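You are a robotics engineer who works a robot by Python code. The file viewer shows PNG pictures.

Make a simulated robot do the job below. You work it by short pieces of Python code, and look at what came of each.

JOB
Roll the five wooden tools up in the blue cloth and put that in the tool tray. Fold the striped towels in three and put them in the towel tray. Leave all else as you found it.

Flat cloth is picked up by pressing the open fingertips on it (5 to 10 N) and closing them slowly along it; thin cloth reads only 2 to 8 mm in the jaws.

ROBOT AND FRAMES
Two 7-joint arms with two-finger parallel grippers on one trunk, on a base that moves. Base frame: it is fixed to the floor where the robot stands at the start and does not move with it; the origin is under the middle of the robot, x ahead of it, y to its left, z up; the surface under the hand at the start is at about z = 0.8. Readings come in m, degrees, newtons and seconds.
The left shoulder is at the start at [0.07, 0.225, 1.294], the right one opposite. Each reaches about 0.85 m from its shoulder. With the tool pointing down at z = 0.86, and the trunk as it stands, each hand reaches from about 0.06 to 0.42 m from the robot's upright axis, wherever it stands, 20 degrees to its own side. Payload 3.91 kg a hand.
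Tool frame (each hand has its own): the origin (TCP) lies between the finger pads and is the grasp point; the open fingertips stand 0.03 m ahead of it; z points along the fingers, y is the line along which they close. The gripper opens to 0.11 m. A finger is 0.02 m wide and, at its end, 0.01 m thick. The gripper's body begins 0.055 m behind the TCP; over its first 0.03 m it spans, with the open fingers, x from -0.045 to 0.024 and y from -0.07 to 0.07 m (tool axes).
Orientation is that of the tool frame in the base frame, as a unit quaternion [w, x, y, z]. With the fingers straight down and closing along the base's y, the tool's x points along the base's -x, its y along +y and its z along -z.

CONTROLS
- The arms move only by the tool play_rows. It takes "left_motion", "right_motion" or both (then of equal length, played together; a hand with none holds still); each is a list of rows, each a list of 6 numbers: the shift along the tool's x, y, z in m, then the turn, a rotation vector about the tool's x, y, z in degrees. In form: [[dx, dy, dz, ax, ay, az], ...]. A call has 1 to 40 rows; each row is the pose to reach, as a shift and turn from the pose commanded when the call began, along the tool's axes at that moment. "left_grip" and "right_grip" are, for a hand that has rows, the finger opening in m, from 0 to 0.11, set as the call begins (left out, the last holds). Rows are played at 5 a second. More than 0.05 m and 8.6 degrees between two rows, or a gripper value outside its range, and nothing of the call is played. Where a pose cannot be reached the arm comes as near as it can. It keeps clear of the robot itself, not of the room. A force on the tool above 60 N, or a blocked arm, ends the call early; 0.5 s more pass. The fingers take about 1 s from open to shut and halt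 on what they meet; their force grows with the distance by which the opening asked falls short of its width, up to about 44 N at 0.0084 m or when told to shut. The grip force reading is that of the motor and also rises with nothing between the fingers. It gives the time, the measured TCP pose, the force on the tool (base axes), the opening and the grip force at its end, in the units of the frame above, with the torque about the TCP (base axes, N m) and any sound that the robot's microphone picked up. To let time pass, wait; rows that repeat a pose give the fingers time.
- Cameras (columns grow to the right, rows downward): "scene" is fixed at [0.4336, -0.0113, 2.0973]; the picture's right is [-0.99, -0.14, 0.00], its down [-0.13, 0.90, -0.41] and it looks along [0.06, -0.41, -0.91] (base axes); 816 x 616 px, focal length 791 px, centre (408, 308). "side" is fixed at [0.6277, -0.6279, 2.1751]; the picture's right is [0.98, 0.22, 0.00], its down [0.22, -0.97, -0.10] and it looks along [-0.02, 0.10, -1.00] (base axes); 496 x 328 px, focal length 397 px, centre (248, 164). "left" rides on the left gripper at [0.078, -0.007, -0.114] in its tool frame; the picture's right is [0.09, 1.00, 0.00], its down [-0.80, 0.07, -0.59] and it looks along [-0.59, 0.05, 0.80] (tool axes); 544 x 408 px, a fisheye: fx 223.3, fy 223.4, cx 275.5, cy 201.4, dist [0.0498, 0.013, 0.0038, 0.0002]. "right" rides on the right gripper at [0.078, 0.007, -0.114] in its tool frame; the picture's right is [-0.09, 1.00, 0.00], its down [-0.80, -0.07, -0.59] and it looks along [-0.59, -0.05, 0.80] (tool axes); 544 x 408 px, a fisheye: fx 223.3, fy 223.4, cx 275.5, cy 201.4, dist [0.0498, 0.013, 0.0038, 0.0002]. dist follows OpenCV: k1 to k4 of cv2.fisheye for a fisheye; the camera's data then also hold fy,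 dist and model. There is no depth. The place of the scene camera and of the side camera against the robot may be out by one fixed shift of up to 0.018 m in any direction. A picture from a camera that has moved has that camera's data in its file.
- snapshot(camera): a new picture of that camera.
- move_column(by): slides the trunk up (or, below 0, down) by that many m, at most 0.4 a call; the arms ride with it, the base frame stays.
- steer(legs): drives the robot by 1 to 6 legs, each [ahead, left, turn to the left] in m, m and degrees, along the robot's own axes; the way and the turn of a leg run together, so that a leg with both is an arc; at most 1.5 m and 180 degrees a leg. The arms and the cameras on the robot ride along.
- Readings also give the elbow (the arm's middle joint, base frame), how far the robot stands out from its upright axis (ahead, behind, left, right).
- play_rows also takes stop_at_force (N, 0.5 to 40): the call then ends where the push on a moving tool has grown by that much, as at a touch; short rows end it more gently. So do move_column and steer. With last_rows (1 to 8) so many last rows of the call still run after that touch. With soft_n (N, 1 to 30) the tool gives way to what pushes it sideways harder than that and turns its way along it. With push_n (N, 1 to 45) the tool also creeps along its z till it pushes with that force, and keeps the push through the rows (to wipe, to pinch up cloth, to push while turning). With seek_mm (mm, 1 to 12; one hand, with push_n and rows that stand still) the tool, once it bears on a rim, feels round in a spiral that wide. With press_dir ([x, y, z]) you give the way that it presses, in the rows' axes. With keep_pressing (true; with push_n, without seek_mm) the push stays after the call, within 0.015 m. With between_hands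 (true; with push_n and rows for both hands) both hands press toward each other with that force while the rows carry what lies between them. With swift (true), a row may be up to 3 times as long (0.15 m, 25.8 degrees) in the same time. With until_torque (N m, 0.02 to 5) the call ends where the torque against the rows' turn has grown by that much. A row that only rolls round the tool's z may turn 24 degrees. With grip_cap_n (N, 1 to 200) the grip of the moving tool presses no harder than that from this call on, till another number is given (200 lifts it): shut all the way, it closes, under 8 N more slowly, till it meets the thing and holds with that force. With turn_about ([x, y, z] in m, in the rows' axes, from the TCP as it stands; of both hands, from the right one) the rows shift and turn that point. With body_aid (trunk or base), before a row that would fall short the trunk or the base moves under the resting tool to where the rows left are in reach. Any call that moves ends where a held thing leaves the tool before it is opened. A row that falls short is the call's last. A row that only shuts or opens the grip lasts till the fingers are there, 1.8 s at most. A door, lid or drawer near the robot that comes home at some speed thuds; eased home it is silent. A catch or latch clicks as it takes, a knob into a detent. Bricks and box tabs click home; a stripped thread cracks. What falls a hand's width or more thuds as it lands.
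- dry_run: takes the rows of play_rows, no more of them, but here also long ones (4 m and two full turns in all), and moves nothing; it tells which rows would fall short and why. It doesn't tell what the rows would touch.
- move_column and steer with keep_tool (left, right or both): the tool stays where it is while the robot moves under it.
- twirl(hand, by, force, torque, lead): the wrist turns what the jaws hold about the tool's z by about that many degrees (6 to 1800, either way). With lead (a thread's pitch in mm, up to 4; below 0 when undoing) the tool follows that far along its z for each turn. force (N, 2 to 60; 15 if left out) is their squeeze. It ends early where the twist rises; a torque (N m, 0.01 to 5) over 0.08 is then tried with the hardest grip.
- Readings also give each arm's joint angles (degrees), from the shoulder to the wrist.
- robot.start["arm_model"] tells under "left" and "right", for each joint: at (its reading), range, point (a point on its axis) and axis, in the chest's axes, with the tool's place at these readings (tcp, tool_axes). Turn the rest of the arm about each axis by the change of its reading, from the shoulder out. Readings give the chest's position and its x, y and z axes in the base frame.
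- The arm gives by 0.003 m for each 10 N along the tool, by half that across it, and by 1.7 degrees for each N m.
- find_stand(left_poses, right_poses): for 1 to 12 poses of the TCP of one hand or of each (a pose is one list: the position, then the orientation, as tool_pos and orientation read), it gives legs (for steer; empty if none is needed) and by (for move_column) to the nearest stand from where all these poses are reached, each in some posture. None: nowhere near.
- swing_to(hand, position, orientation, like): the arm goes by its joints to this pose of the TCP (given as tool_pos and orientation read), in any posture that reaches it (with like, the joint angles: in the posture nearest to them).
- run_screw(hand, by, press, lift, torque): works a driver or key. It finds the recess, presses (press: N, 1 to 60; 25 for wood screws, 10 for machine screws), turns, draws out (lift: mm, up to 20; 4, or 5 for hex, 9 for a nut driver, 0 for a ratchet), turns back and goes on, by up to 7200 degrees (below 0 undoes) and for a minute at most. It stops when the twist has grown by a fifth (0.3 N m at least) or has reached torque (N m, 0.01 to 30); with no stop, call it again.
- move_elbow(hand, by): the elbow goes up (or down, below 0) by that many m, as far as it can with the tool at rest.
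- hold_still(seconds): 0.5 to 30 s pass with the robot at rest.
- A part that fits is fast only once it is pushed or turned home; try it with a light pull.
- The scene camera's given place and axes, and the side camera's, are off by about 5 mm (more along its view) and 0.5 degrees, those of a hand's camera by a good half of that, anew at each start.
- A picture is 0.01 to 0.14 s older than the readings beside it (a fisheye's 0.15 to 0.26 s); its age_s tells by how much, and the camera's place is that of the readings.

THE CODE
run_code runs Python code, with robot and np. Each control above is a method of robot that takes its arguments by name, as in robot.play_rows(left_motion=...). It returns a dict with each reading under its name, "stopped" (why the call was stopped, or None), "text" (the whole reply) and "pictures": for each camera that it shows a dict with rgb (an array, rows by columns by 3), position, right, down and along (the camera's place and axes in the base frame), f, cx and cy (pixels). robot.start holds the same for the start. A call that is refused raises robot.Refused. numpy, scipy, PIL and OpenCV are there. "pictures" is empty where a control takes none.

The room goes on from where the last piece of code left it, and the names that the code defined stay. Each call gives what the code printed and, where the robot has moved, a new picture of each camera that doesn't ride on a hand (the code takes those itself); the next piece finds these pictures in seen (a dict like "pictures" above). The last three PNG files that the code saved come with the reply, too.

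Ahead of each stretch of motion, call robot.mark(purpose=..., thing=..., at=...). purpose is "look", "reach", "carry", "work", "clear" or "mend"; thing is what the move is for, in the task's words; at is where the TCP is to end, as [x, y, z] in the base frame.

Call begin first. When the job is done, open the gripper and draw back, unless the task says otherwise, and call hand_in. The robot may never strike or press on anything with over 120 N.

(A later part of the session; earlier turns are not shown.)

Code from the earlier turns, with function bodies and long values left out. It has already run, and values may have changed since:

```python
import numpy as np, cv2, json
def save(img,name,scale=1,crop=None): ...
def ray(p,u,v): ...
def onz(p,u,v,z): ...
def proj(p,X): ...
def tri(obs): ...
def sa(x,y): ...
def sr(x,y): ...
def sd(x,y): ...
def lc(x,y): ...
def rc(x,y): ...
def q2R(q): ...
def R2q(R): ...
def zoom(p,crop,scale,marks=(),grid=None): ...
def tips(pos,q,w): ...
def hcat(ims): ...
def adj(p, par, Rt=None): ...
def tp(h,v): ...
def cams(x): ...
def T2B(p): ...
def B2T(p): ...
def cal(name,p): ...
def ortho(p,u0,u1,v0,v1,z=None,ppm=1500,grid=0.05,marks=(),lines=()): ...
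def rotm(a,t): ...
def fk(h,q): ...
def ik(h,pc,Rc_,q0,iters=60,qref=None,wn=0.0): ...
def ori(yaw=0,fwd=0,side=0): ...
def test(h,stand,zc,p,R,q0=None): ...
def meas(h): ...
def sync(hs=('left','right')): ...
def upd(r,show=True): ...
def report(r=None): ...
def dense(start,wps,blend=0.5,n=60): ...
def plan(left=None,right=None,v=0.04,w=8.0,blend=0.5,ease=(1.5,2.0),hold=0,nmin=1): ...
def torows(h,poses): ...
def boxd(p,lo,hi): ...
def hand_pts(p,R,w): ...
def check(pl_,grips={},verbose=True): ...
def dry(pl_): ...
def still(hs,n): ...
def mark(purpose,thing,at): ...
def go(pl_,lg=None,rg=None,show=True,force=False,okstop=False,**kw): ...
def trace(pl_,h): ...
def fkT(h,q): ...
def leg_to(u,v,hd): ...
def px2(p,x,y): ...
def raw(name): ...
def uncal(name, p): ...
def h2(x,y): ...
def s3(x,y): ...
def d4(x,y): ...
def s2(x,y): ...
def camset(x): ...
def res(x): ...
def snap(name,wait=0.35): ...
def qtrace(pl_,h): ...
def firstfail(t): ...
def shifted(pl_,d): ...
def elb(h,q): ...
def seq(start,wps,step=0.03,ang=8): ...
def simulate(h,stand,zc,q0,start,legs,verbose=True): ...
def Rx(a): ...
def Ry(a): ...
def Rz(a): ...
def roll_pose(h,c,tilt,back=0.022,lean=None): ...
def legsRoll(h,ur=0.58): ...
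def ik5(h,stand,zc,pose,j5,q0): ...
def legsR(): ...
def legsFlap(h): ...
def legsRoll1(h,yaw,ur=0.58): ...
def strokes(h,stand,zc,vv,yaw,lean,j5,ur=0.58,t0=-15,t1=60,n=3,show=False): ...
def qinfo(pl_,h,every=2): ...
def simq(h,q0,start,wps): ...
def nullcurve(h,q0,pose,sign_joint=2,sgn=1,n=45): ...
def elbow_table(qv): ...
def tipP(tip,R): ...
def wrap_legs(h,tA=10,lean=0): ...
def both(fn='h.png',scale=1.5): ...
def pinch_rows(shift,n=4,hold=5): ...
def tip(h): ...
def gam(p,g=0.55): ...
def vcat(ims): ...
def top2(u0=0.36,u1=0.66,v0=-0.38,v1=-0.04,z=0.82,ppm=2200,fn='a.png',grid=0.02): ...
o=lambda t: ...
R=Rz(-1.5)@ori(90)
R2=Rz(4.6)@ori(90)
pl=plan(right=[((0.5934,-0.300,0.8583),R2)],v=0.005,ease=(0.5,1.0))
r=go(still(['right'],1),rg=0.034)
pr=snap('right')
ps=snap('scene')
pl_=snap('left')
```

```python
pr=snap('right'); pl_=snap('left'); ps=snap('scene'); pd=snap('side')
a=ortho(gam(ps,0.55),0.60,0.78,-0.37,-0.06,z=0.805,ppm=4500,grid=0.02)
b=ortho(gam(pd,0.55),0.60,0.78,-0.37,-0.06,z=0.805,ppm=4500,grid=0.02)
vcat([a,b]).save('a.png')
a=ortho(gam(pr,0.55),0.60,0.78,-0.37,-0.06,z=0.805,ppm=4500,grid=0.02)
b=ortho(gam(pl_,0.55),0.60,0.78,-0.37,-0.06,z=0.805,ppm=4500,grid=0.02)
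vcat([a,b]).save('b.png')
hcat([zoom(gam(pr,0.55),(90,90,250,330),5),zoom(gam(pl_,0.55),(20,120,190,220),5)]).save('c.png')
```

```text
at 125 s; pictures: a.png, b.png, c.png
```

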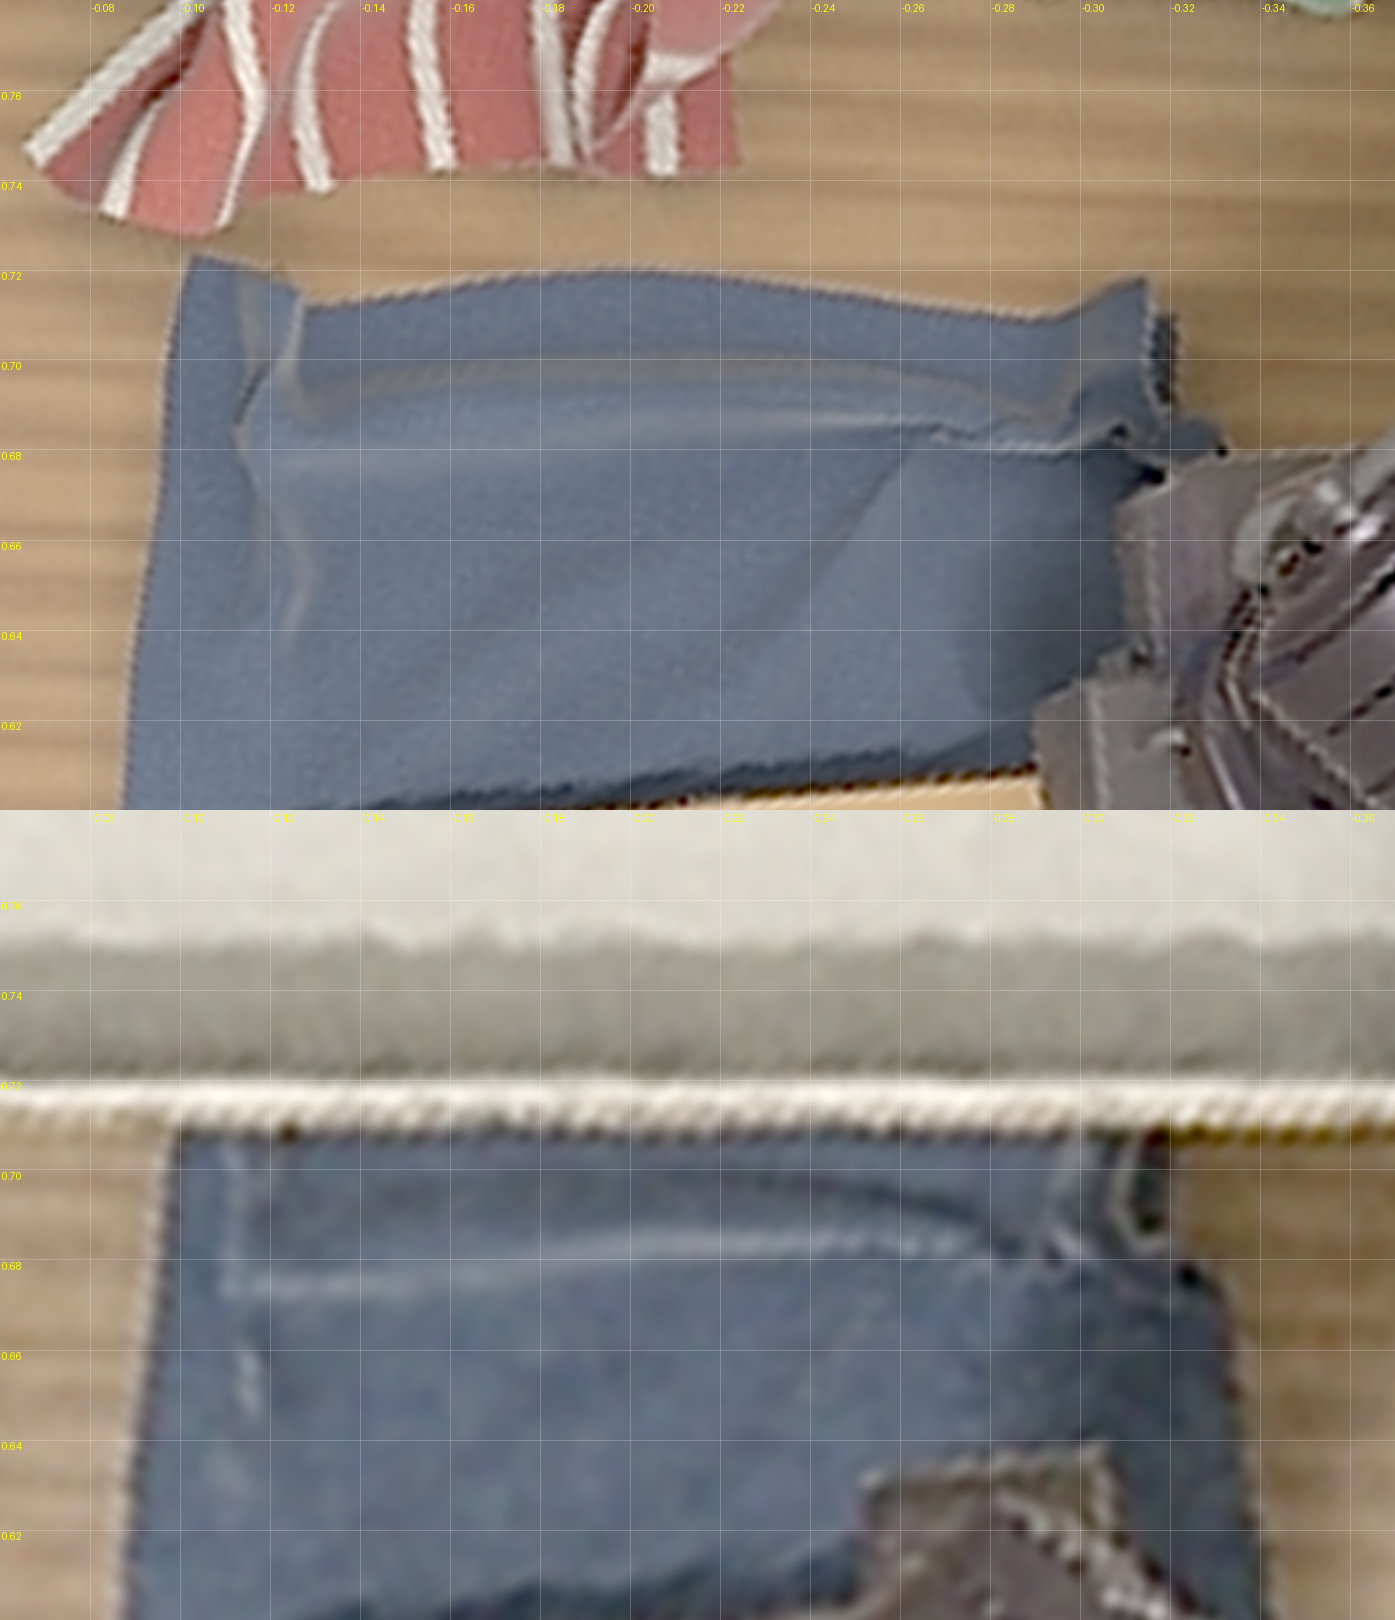

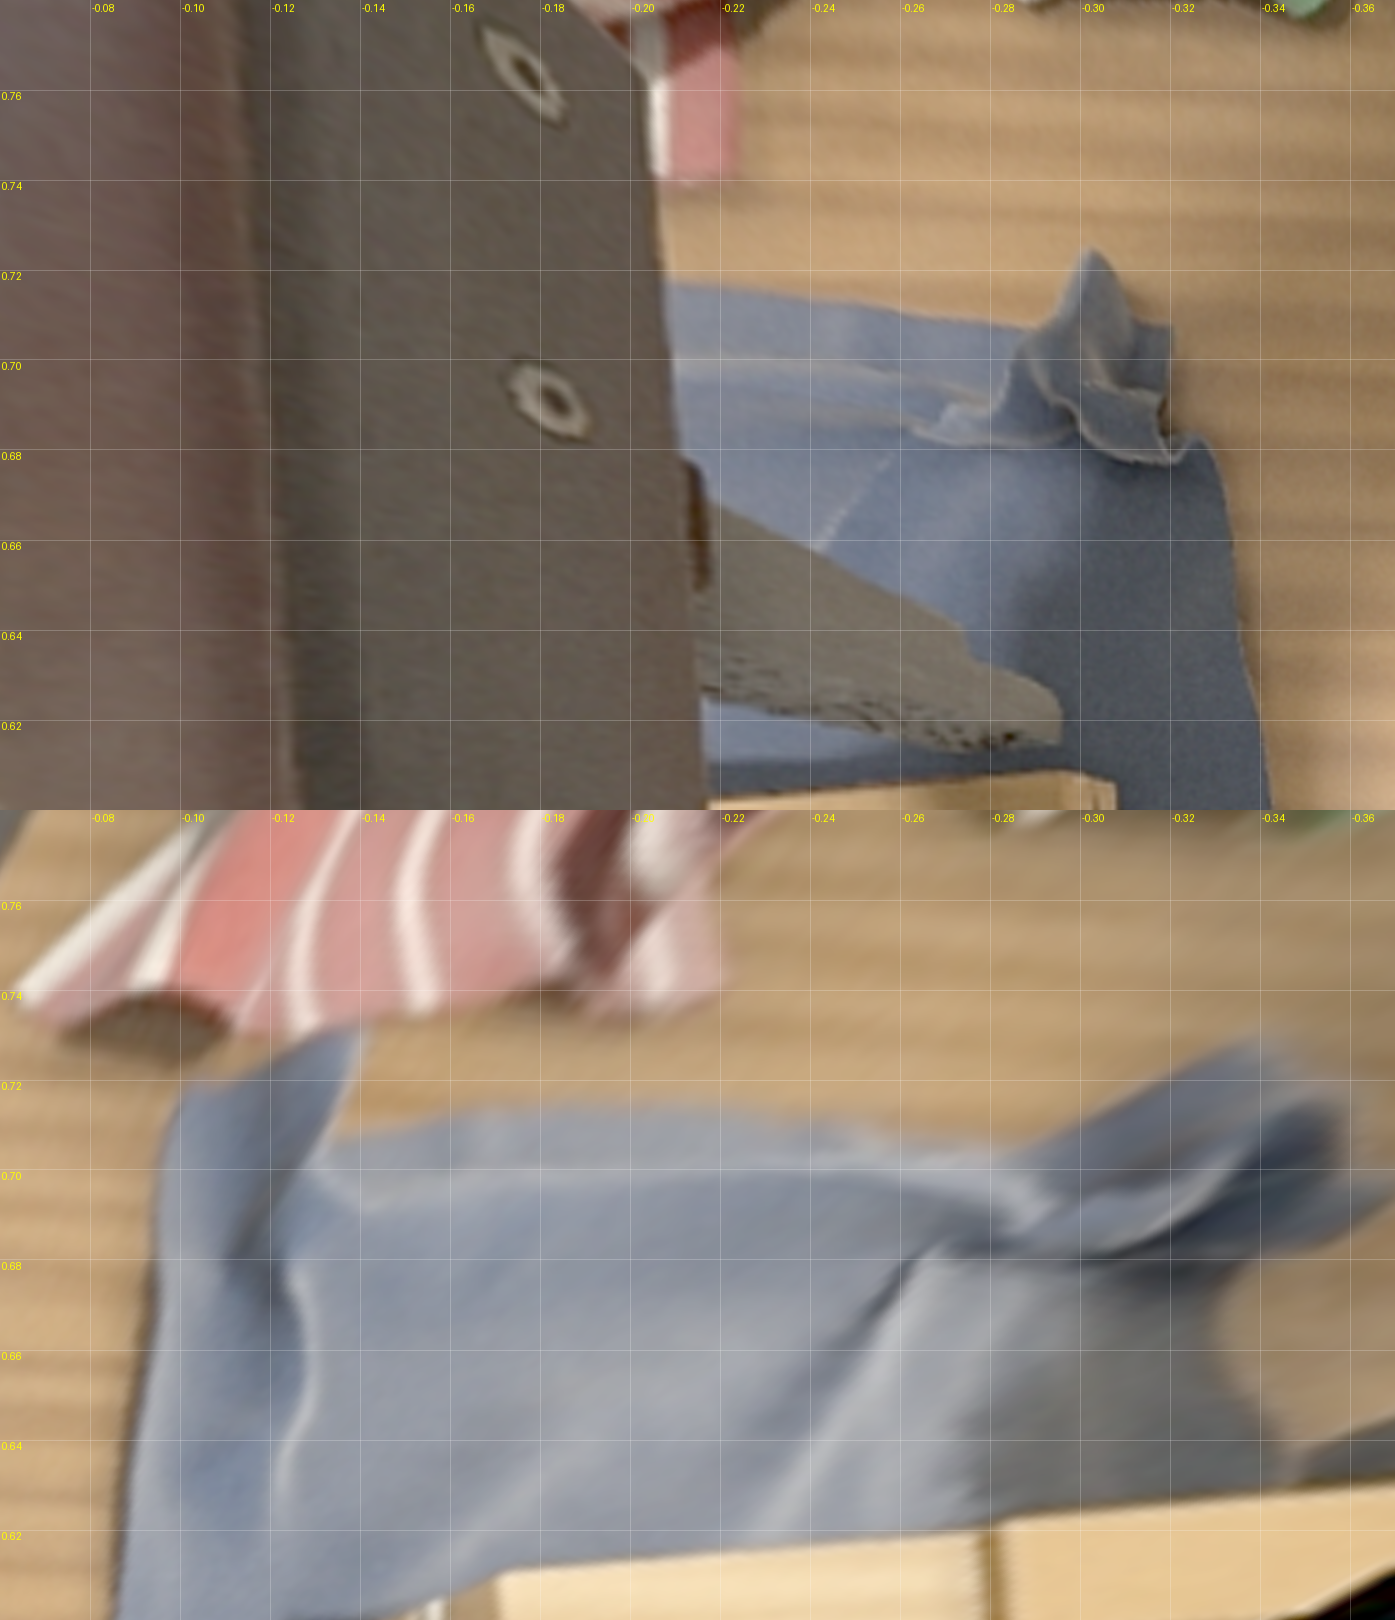

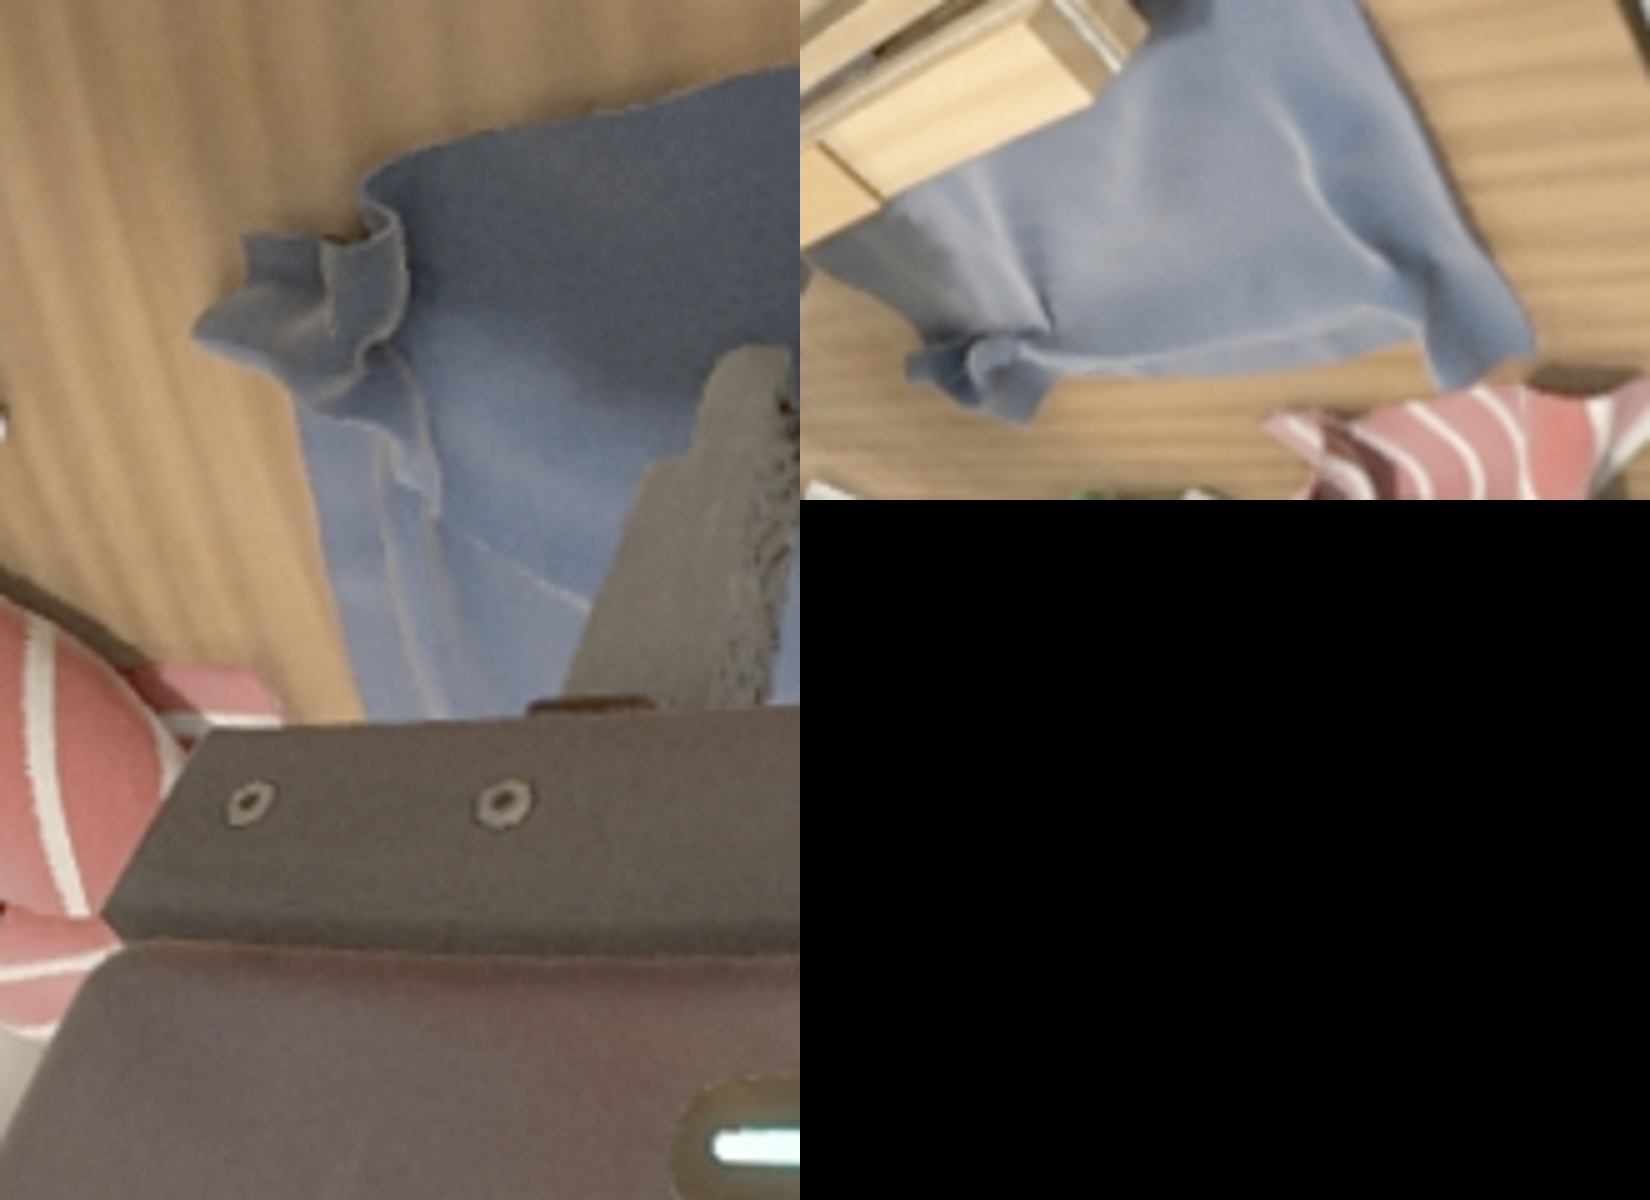

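```python
YL,YR=-6,8
RL=ori(YL,12); RR=ori(YR,12)
tl=np.array([0.709,-0.119,0.836]); tr=np.array([0.706,-0.309,0.836])
pl=plan(left=[((0.625,0.03,0.897),ori(-10,19)),((0.68,-0.10,0.885),ori(YL,14)),tipP(tl,RL)],
        right=[((0.594,-0.301,0.897),R2),((0.675,-0.309,0.888),ori(28,10)),tipP(tr,RR)],v=0.035,blend=[0.35,0.5],hold=1)
check(pl,{'left':0.03,'right':0.034}); print(dry(pl))
qinfo(pl,'right',3); qinfo(pl,'left',3)
for p,R in pl['right']: print((p+R[:,2]*0.03).round(3),end=' ')
```

```text
check left 15 rows {'shelf': 0.021, 'wall': 0.535, 'back': 0.218, 'body_z': 0.113, 'tip_z': 0.033, 'err': 0.0} q_end [ 24.  -5. -17.  63.   5. -76.   7.]
 check right 15 rows {'shelf': 0.012, 'wall': 0.139, 'back': 0.218, 'body_z': 0.112, 'tip_z': 0.033, 'err': 0.0} q_end [ 57.  15. -74.  52. -61. -33. 104.]
every row is in reach
     0 [ 64.  21. -91.  72. -72. -20.  43.] elb [ 0.437 -0.525  1.224]  
     3 [ 64.  22. -86.  72. -73. -22.  59.] elb [ 0.436 -0.53   1.226]  
     6 [ 62.  21. -82.  68. -70. -26.  76.] elb [ 0.433 -0.526  1.218]  
     9 [ 60.  19. -78.  62. -67. -30.  91.] elb [ 0.432 -0.515  1.209]  
     12 [ 58.  15. -75.  53. -62. -33. 103.] elb [ 0.431 -0.496  1.198]  
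     14 [ 57.  15. -74.  52. -61. -33. 104.] elb [ 0.431 -0.494  1.196]  
     0 [ -0.  -0.   6.  97.  -9. -78.  -8.] elb [0.2   0.015 1.049]  
     3 [  5.   2.  -4.  92.  -2. -79.  -2.] elb [0.226 0.022 1.052]  
     6 [ 10.   1. -11.  86.   1. -80.   3.] elb [0.253 0.017 1.058]  
     9 [ 17.  -1. -16.  77.   4. -80.   6.] elb [0.284 0.003 1.067]  
     12 [ 23.  -4. -17.  65.   5. -77.   7.] elb [ 0.316 -0.015  1.082]  
     14 [ 24.  -5. -17.  63.   5. -76.   7.] elb [ 0.319 -0.016  1.085]  
[ 0.594 -0.3    0.845] [ 0.601 -0.301  0.863] [ 0.61  -0.302  0.864] [ 0.62  -0.303  0.864] [ 0.629 -0.304  0.863] [ 0.638 -0.304  0.862] [ 0.648 -0.305  0.861] [ 0.657 -0.306  0.86 ] [ 0.667 -0.307  0.858] [ 0.676 -0.308  0.856] [ 0.686 -0.309  0.852] [ 0.696 -0.309  0.845] [ 0.703 -0.309  0.838] [ 0.706 -0.309  0.836] [ 0.706 -0.309  0.836] def simulate(h,stand,zc,q0,start,legs,verbose=True):
    u0,v0,hd=stand; Rh=Rot.from_rotvec([0,0,np.radians(hd)]).as_matrix(); c=np.array([u0+0.004,v0,zc])
    q,e,a=ik(h,Rh.T@(start[0]-c),Rh.T@start[1],np.radians(q0),iters=80); cur=start; bad=0
    for nm,wps in legs:
        Q=[];E=0;wall=9
        for p_,R_ in seq(cur,wps):
            q,e,a=ik(h,Rh.T@(p_-c),Rh.T@R_,q,iters=25); Q.append(np.degrees(q)); E=max(E,e,a*0.003)
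            wall=min(wall,(fk(h,q)[2]@Rh.T+c)[3:,1].min()-0.06+0.73)
        Q=np.array(Q); cur=(np.array(wps[-1][0],float),wps[-1][1])
        cam=((Q[:,6]>-28)&(Q[:,6]<8)&(Q[:,5]<-94)).any()
        fl=('J2 ' if Q[:,1].min()<-7 else '')+('CAM ' if cam else '')+('ERR%.3f '%E if E>0.002 else '')+('WALL ' if wall<0.03 else '')+('J6 ' if Q[:,5].min()<-112 else '')+('J5 ' if np.abs(Q[:,4]).max()>80 else '')
        bad+=bool(fl)
        if verbose: print('   ',h[0],nm.ljust(9),Q[-1].round(0),'minJ2 %.0f'%Q[:,1].min(),fl)
    return bad

at 125 s; pictures: scene, side
```

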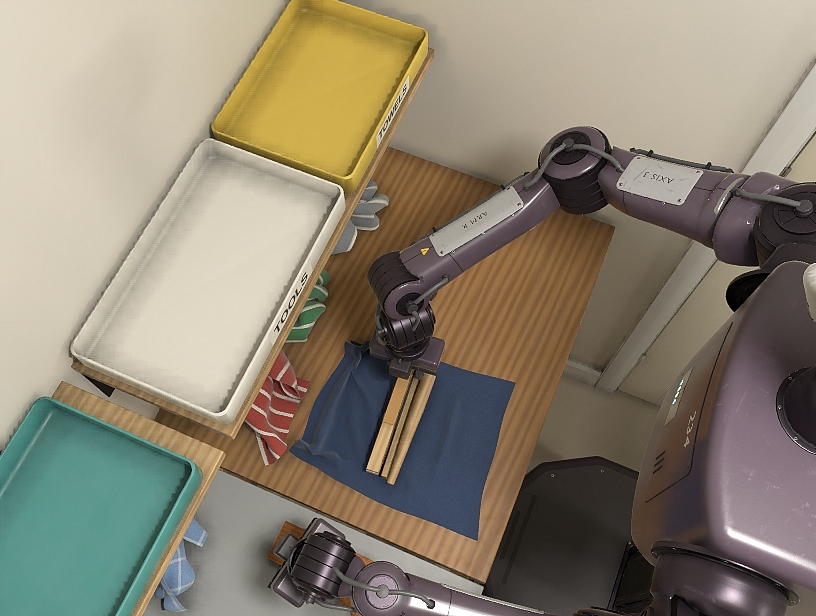

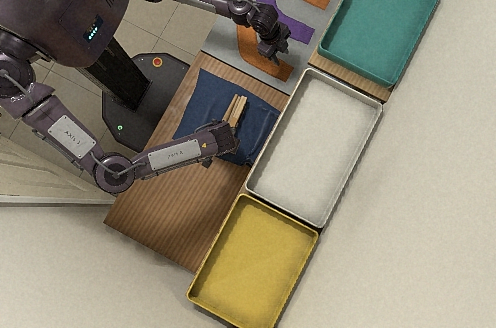

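```python
RL=ori(YL,15); RR=ori(YR,15)
tl=np.array([0.709,-0.119,0.833]); tr=np.array([0.705,-0.309,0.833])
pl=plan(left=[((0.625,0.03,0.897),ori(-10,19)),((0.675,-0.10,0.882),ori(YL,16)),tipP(tl,RL)],
        right=[((0.594,-0.301,0.897),R2),((0.668,-0.309,0.885),ori(28,13)),tipP(tr,RR)],v=0.035,blend=[0.35,0.5],hold=1)
check(pl,{'left':0.03,'right':0.034}); print(dry(pl))
def foldpath(h,start,u0,L,v,yaw,tilt0=15,tilt1=46,slack=0.010,endang=25):
    # tip path round the pile: pivots far-bottom, top-far, top-near
    z0=0.803; zt=0.848
    pts=[]
    r0=np.hypot(start[0]-u0,start[2]-z0)
    for a,f in((20,0.35),(45,0.7),(70,1),(92,1)):
        r=r0+(L-slack*0.6-r0)*f; pts.append((u0+r*np.cos(np.radians(a)),z0+r*np.sin(np.radians(a))))
    L2=L-(zt-z0)-slack
    for a in(120,150): pts.append((u0-0.003+L2*np.cos(np.radians(a)),zt+L2*np.sin(np.radians(a))))
    L3=L2-0.020+0.003
    for a in(175,180+endang): pts.append((u0-0.023+L3*np.cos(np.radians(a)),zt+L3*np.sin(np.radians(a))))
    fr=[0.12,0.3,0.5,0.66,0.8,0.9,0.97,1]
    return [tipP((p[0],v,p[1]),ori(yaw,tilt0+(tilt1-tilt0)*f)) for p,f in zip(pts,fr)]
for h,st,u0,L,yaw in(('left',(0.713,-0.119,0.806),0.592,0.132,YL),('right',(0.712,-0.309,0.806),0.607,0.136,YR)):
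    W=foldpath(h,st,u0,L,st[1],yaw)
    print([(p+R[:,2]*0.03).round(3)[[0,2]].tolist() for p,R in W])
    q0=qtrace(pl,h)[-1]
    Q,EL,E,cam=simq(h,q0,pl[h][-1],[tipP(st,ori(yaw,15))]+W)
    print(h,E,cam); print(Q[::2].round(0)); print(EL[-1].round(3))
print(robot.start['arm_model']['right'].keys() if isinstance(robot.start['arm_model']['right'],dict) else '')
am=robot.start['arm_model']
for h in am:
    try: print(h,[j['range'] for j in am[h]['joints']])
    except Exception as e: print(h,am[h])
```

```text
check left 15 rows {'shelf': 0.034, 'wall': 0.535, 'back': 0.223, 'body_z': 0.107, 'tip_z': 0.03, 'err': 0.0} q_end [ 22.  -4. -19.  66.   6. -73.   8.]
 check right 15 rows {'shelf': 0.026, 'wall': 0.134, 'back': 0.224, 'body_z': 0.106, 'tip_z': 0.029, 'err': 0.0} q_end [ 56.  17. -74.  57. -58. -35. 104.]
every row is in reach
[[0.707, 0.845], [0.68, 0.891], [0.635, 0.921], [0.588, 0.929], [0.55, 0.915], [0.522, 0.887], [0.509, 0.853], [0.515, 0.823]]
left 0.00019310790190339795 False
[[ 16.   0. -23.  79.   8. -74.   9.]
 [  7.  10. -32. 100.  15. -76.  12.]
 [  4.  27. -49. 114.  30. -72.  19.]
 [ 10.  36. -74. 114.  53. -61.  21.]
 [  7.  34. -78. 102.  53. -49.  28.]]
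[0.216 0.164 1.09 ]
[[0.714, 0.842], [0.694, 0.89], [0.651, 0.925], [0.602, 0.933], [0.564, 0.918], [0.534, 0.889], [0.52, 0.854], [0.526, 0.821]]
right 0.0001261943656355587 False
[[  55.   24.  -75.   72.  -56.  -42.  109.]
 [  53.   34.  -74.   95.  -58.  -52.  119.]
 [  50.   42.  -82.  112.  -47.  -64.  119.]
 [  65.   40. -120.  117.   -5.  -71.  109.]
 [  68.   26. -140.  105.   12.  -71.  114.]]
[ 0.43  -0.551  1.232]
dict_keys(['at', 'range', 'point', 'axis', 'slides', 'tcp', 'tool_axes'])
left {'at': [19.42, -7.49, -40.84, 94.86, 16.95, -115.34, 25.49], 'range': [[-66.0, 170.0], [-23.0, 147.0], [-147.0, 147.0], [2.0, 144.0], [-84.0, 84.0], [-115.0, 115.0], [-172.0, 172.0]], 'point': [[0.0661, 0.1581, 0.0], [0.0661, 0.2281, -0.0002], [0.0961, 0.2162, -0.0842], [0.1796, 0.1754, -0.2736], [0.3736, -0.0091, -0.1738], [0.4347, -0.0381, -0.1414], [0.4348, -0.0383, -0.1964]], 'axis': [[0.0, -1.0, 0.0024], [0.9421, 0.0008, 0.3353], [-0.3324, 0.1326, 0.9338], [-0.6492, -0.7503, -0.1246], [-0.3891, 0.1869, 0.902], [-0.4305, -0.9026, 0.0013], [-0.0031, 0.0029, 1.0]], 'slides': [False, False, False, False, False, False, False], 'tcp': [0.4353, -0.0387, -0.3314], 'tool_axes': [[-1.0, 0.0001, -0.0031], [0.0001, 1.0, -0.0029], [0.0031, -0.0029, -1.0]]}
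right {'at': [135.45, 28.55, 109.03, 113.1, 36.38, 21.0, 124.96], 'range': [[-66.0, 170.0], [-23.0, 147.0], [-147.0, 147.0], [2.0, 144.0], [-84.0, 84.0], [-115.0, 115.0], [-172.0, 172.0]], 'point': [[0.0661, -0.1519, 0.0008], [0.0661, -0.2219, 0.0009], [0.1214, -0.2648, 0.0575], [0.2488, -0.3814, 0.1786], [0.169, -0.5615, -0.0283], [0.1847, -0.5837, -0.0982], [0.185, -0.5839, -0.1532]], 'axis': [[0.0, -1.0, 0.0024], [0.7147, -0.0017, -0.6994], [0.6144, -0.4764, 0.629], [0.7846, 0.285, -0.5505], [0.5325, -0.7645, 0.3632], [0.82, 0.5724, 0.0026], [0.0051, -0.0028, -1.0]], 'slides': [False, False, False, False, False, False, False], 'tcp': [0.1857, -0.5843, -0.2882], 'tool_axes': [[-1.0, 0.0007, -0.0051], [0.0007, 1.0, -0.0028], [0.0051, -0.0028, -1.0]]}
at 125 s; pictures: scene, side
```

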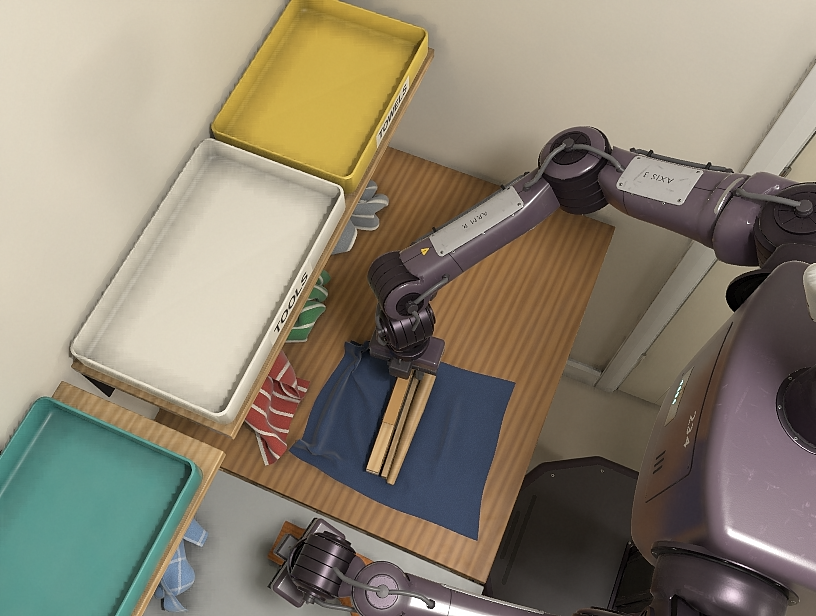

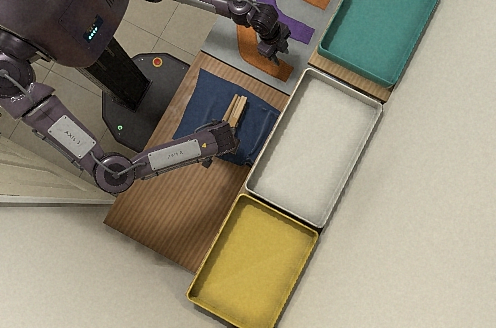

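```python
mark('reach','far edge of the blue cloth',(0.705,-0.309,0.835))
r=go(pl,lg=0.03,rg=0.034)
pr=snap('right'); pl_=snap('left')
hcat([zoom(gam(pl_,0.7),(190,80,370,260),4.5),zoom(gam(pr,0.7),(190,80,370,260),4.5)]).save('a.png')
hcat([ortho(gam(pl_,0.7),0.66,0.77,-0.18,-0.06,z=0.805,ppm=6500,grid=0.01),ortho(gam(pr,0.7),0.66,0.77,-0.37,-0.25,z=0.805,ppm=6500,grid=0.01)]).save('b.png')
```

```text
l p [ 0.7018 -0.1201  0.8614] z [ 0.26  0.   -0.97] y [0.1  0.99 0.03] F [-0.9  2.1 -0.1] w 0.0316 gf 0.0 q [ 21  -4 -19  67   6 -74   8] elb [ 0.31 -0.01  1.08]
r p [ 0.6975 -0.3101  0.8616] z [ 0.26  0.   -0.97] y [-0.14  0.99 -0.03] F [0.6 1.1 3.3] w 0.0343 gf 0.1 q [ 56  18 -75  58 -58 -36 105] elb [ 0.42 -0.51  1.19]
t 128.8 chest [ 0.115 -0.213  1.351]
   left joints allow a turn about the tool's z of : [330.0, -30.0]
   right joints allow a turn about the tool's z of : [180.0, -320.0]
   stops so far : 1
Traceback (most recent call last):
  File "code80", line 4, in <module>
    hcat([zoom(gam(pl_,0.7),(190,80,370,260),4.5),zoom(gam(pr,0.7),(190,80,370,260),4.5)]).save('a.png')
          ~~~~^^^^^^^^^^^^^^^^^^^^^^^^^^^^^^^^^^^
  File "code4", line 8, in zoom
    im=im.resize((im.width*scale,im.height*scale),Image.BICUBIC)
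TypeError: 'float' object cannot be interpreted as an integer
at 129 s; pictures: scene, side
```

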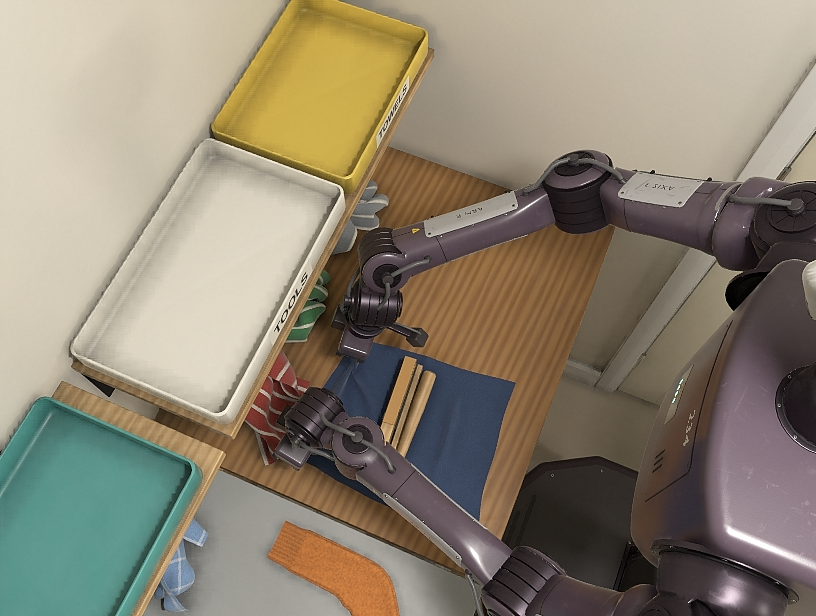

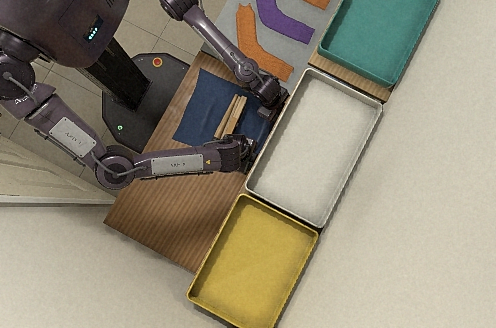

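```python
pr=snap('right'); pl_=snap('left')
hcat([zoom(gam(pl_,0.7),(190,80,370,260),5),zoom(gam(pr,0.7),(190,80,370,260),5)]).save('a.png')
hcat([ortho(gam(pl_,0.7),0.66,0.77,-0.18,-0.06,z=0.805,ppm=6500,grid=0.01),ortho(gam(pr,0.7),0.66,0.77,-0.37,-0.25,z=0.805,ppm=6500,grid=0.01)]).save('b.png')
print(B2T(pl_['position']),B2T(pr['position']))
```

```text
[ 0.5966 -0.1174  0.9514] [ 0.5965 -0.314   0.9491]
at 129 s; pictures: a.png, b.png
```

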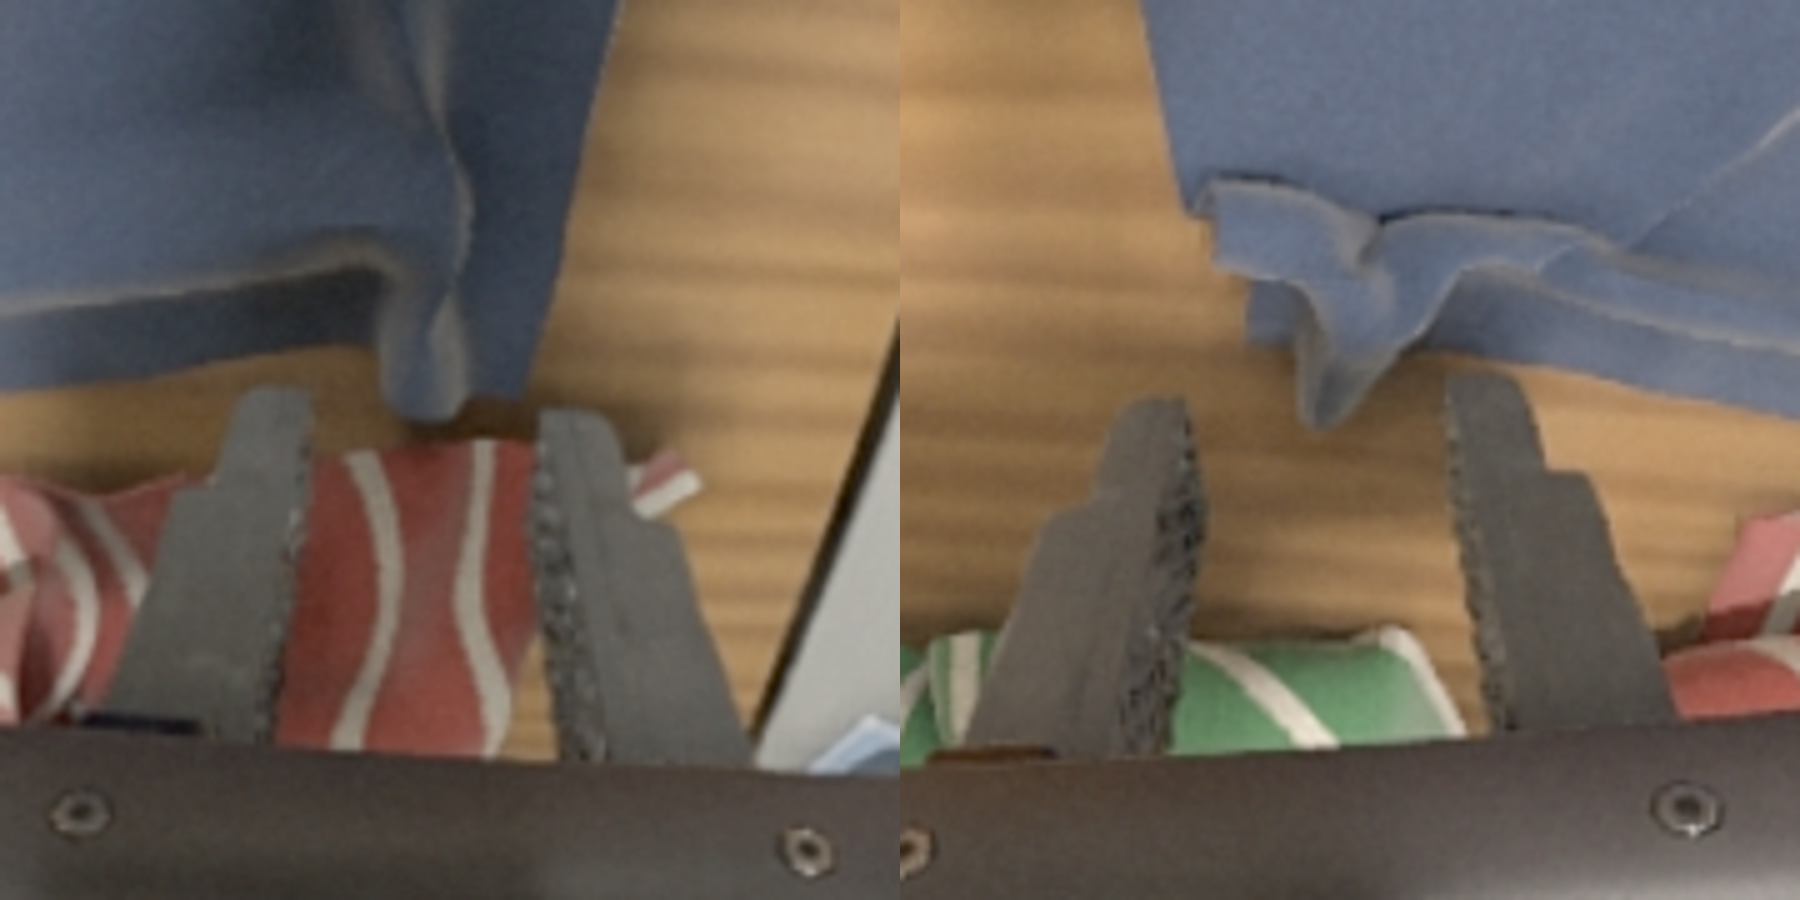

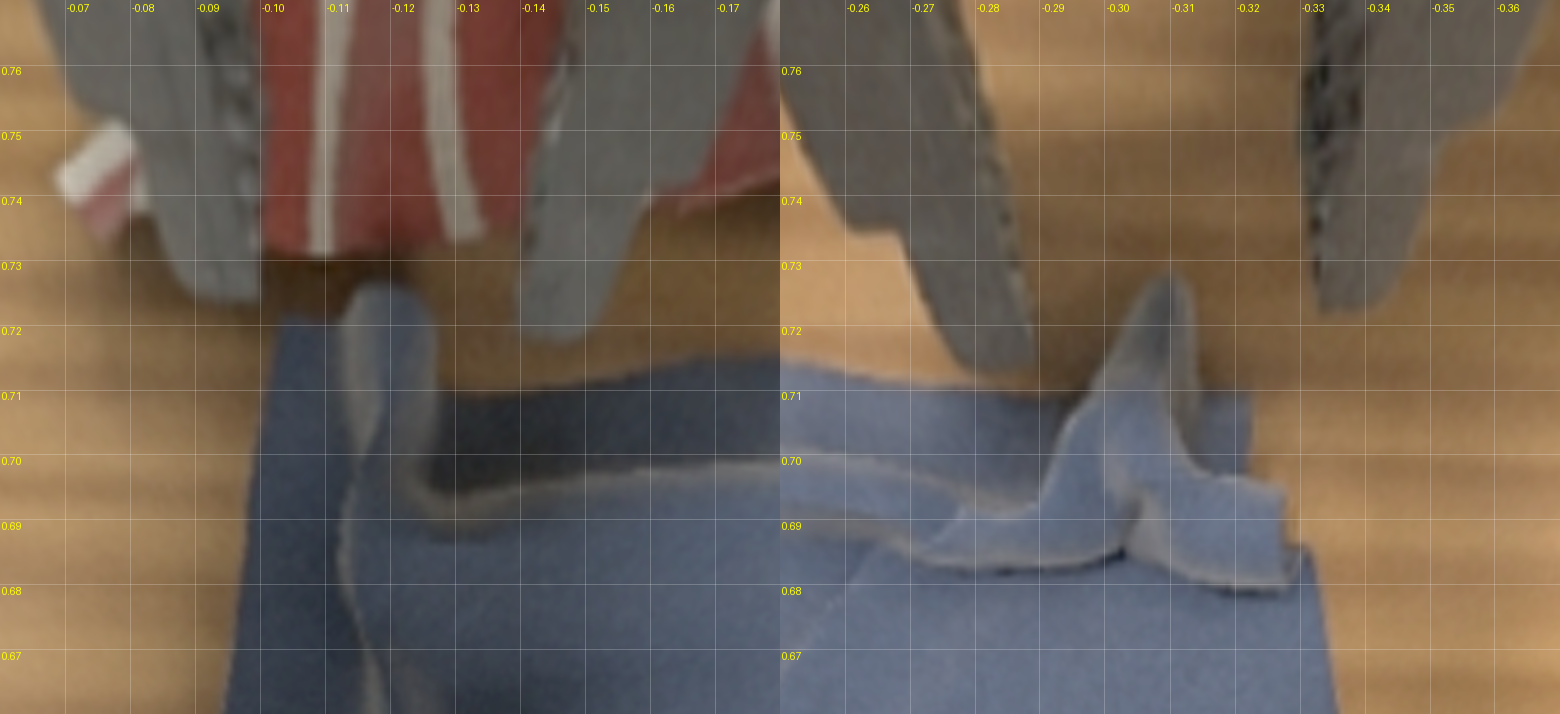

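```python
sl=np.array([0.7142,-0.1182,0.8065]); sr=np.array([0.7105,-0.3075,0.8065])
pl=plan(left=[tipP(sl,RL)],right=[tipP(sr,RR)],v=0.015,ease=(0.5,1.5))
check(pl)
r=go(pl,show=False)
r=go(still(['left','right'],1),lg=0,rg=0,grip_cap_n=15)
pr=snap('right'); pl_=snap('left')
hcat([zoom(gam(pl_,0.7),(190,80,370,260),5),zoom(gam(pr,0.7),(190,80,370,260),5)]).save('a.png')
```

```text
check left 3 rows {'shelf': 0.038, 'wall': 0.535, 'back': 0.217, 'body_z': 0.08, 'tip_z': 0.003, 'err': 0.0} q_end [ 24.  -5. -18.  59.   5. -68.   8.]
 check right 3 rows {'shelf': 0.025, 'wall': 0.17, 'back': 0.219, 'body_z': 0.08, 'tip_z': 0.003, 'err': 0.0} q_end [ 55.  14. -77.  50. -53. -33. 100.]
l p [ 0.7074 -0.1197  0.8346] z [ 0.25  0.   -0.97] y [0.1  0.99 0.03] F [-1.7  0.7  0.2] w 0.0025 gf 14.6 q [ 23  -4 -18  59   5 -69   8] elb [ 0.32 -0.02  1.08]
r p [ 0.7035 -0.3071  0.8355] z [ 0.26  0.   -0.97] y [-0.14  0.99 -0.04] F [ 0.7  0.1 -1.1] w 0.0022 gf 14.4 q [ 55  14 -76  51 -53 -34 100] elb [ 0.42 -0.49  1.18]
t 132.9 chest [ 0.115 -0.213  1.351]
   left_mean force : [-0.68, 1.74, 0.24]
   right_mean force : [1.19, -0.94, -0.26]
   left joints allow a turn about the tool's z of : [320.0, -30.0]
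   right joints allow a turn about the tool's z of : [180.0, -320.0]
   stops so far : 1
at 133 s; pictures: scene, side, a.png
```

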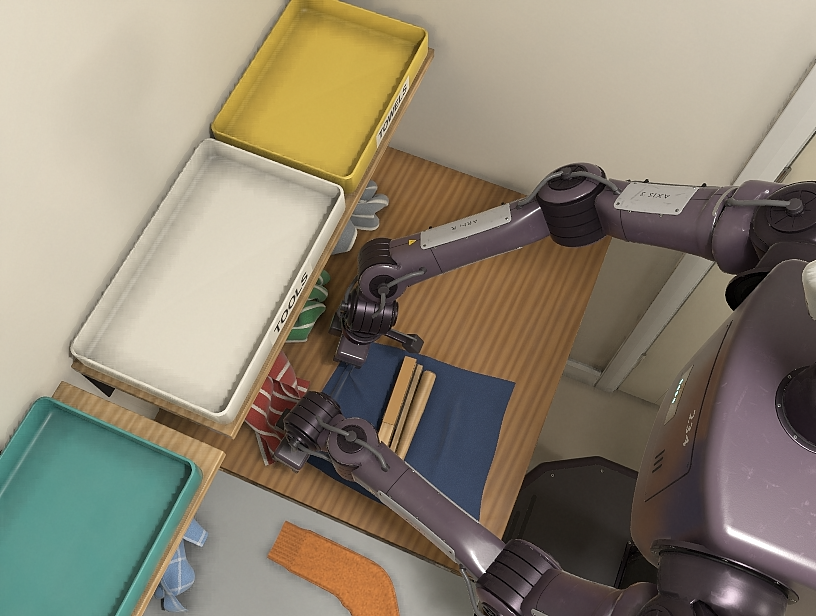

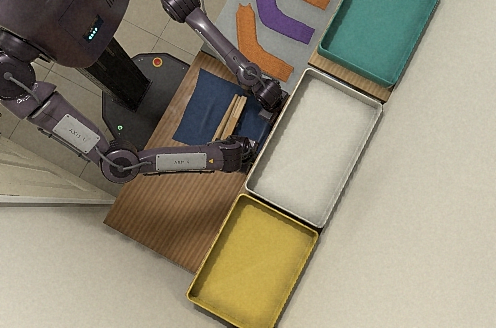

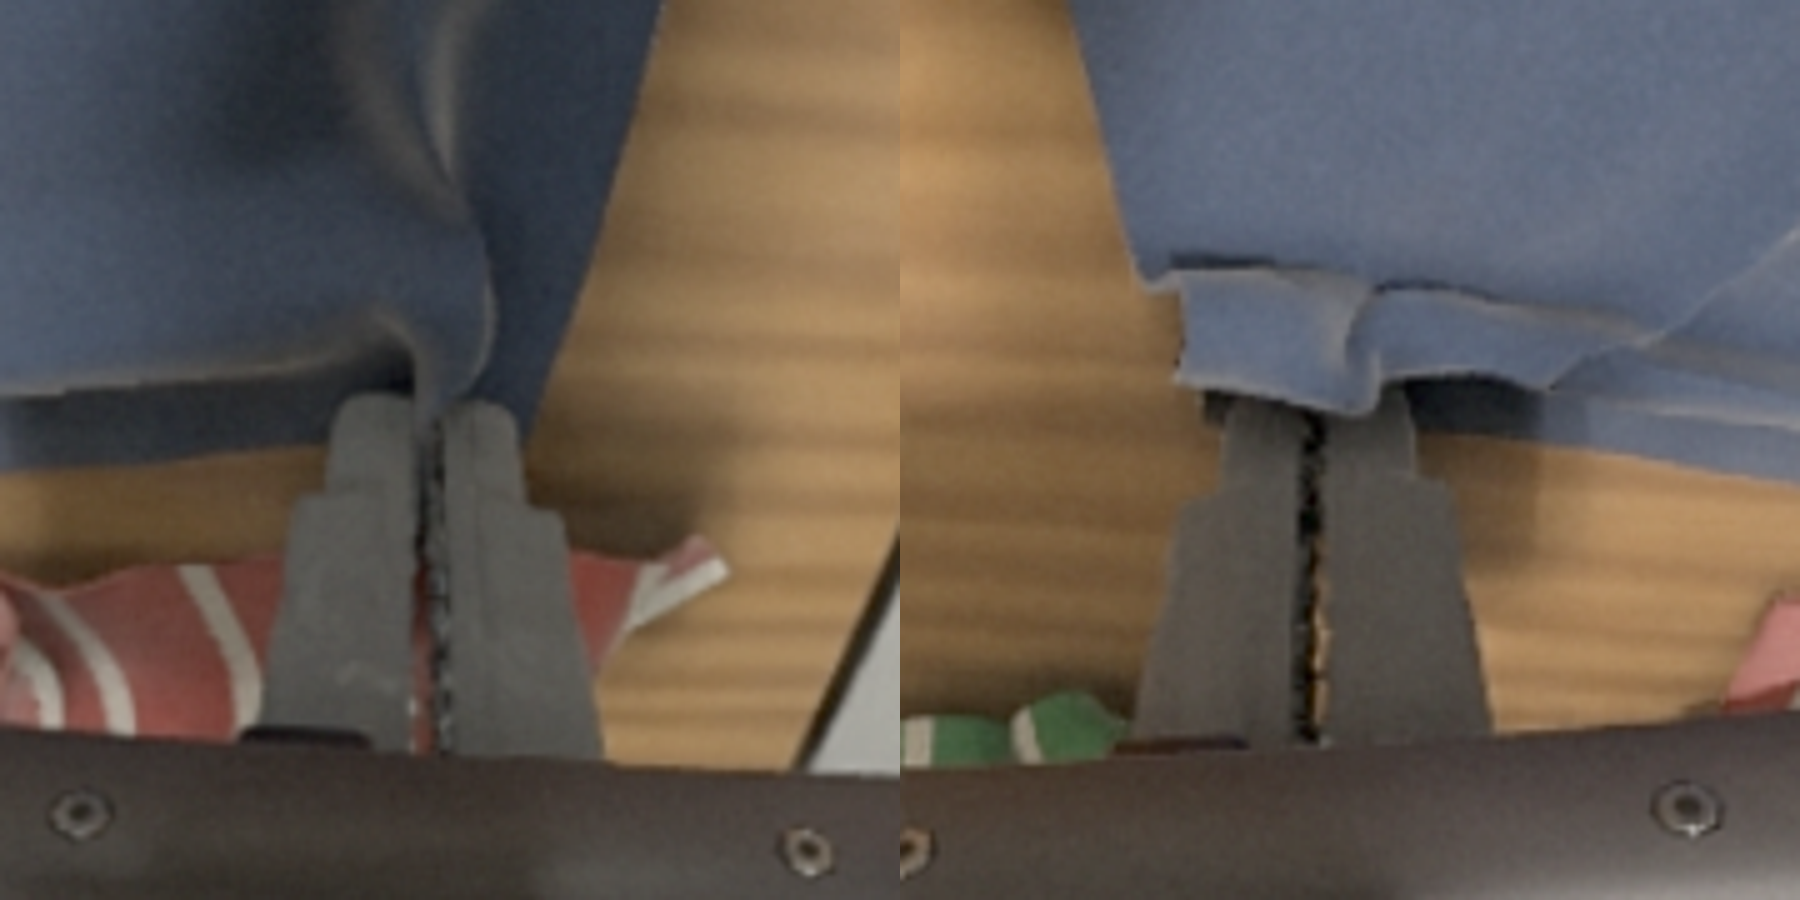

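```python
WL=foldpath('left',sl,0.592,0.130,sl[1],YL); WR=foldpath('right',sr,0.607,0.133,sr[1],YR)
for W in (WL,WR): print([(p+R[:,2]*0.03).round(3)[[0,2]].tolist() for p,R in W])
pl=plan(left=WL[:4],right=WR[:4],v=0.026,w=6,hold=1)
check(pl); qinfo(pl,'right',3); qinfo(pl,'left',3)
mark('work','blue cloth: turn the flap over the tools',WR[-1][0])
r=go(pl)
pr=snap('right'); pl_=snap('left')
hcat([zoom(gam(pl_,0.7),(100,0,450,280),3),zoom(gam(pr,0.7),(100,0,450,280),3)]).save('a.png')
top2(u1=0.76,z=0.822,fn='b.png');
```

```text
[[0.707, 0.845], [0.679, 0.89], [0.634, 0.92], [0.588, 0.927], [0.552, 0.913], [0.524, 0.886], [0.511, 0.853], [0.516, 0.823]]
[[0.712, 0.841], [0.692, 0.888], [0.65, 0.922], [0.603, 0.93], [0.565, 0.916], [0.536, 0.887], [0.523, 0.853], [0.529, 0.822]]
 check left 10 rows {'shelf': 0.044, 'wall': 0.535, 'back': 0.222, 'body_z': 0.092, 'tip_z': 0.016, 'err': 0.0} q_end [  3.  25. -47. 114.  29. -72.  18.]
 check right 10 rows {'shelf': 0.028, 'wall': 0.055, 'back': 0.22, 'body_z': 0.09, 'tip_z': 0.015, 'err': 0.0} q_end [ 50.  40. -79. 110. -51. -63. 121.]
     0 [ 55.  16. -76.  54. -53. -35. 101.] elb [ 0.423 -0.5    1.185]  
     3 [ 54.  27. -74.  79. -56. -45. 112.] elb [ 0.407 -0.556  1.194]  
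     6 [ 51.  37. -76. 103. -55. -58. 120.] elb [ 0.377 -0.602  1.196]  
     9 [ 50.  40. -79. 110. -51. -63. 121.] elb [ 0.366 -0.615  1.198]  
     0 [ 22.  -4. -19.  63.   6. -70.   8.] elb [ 0.31  -0.012  1.08 ]  
     3 [ 12.   3. -26.  88.  11. -75.   9.] elb [0.259 0.023 1.06 ]  
     6 [  3.  18. -39. 108.  22. -74.  15.] elb [0.213 0.094 1.062]  
     9 [  3.  25. -47. 114.  29. -72.  18.] elb [0.21  0.129 1.073]  
l p [ 0.571  -0.1196  0.9512] z [ 0.58  0.01 -0.82] y [0.08 0.99 0.07] F [-0.3  2.1 -1.2] w 0.0025 gf 14.5 q [  3  26 -47 114  29 -73  18] elb [0.21 0.13 1.07]
r p [ 0.5854 -0.3084  0.9544] z [ 0.58  0.01 -0.81] y [-0.12  0.99 -0.08] F [ 1.4  3.6 -1.2] w 0.0022 gf 14.5 q [ 51  40 -80 110 -51 -62 121] elb [ 0.37 -0.62  1.2 ]
t 135.4 chest [ 0.113 -0.213  1.35 ]
   left joints allow a turn about the tool's z of : [350.0, -110.0]
   right joints allow a turn about the tool's z of : [210.0, -350.0]
   stops so far : 1
at 135 s; pictures: scene, side, b.png
```

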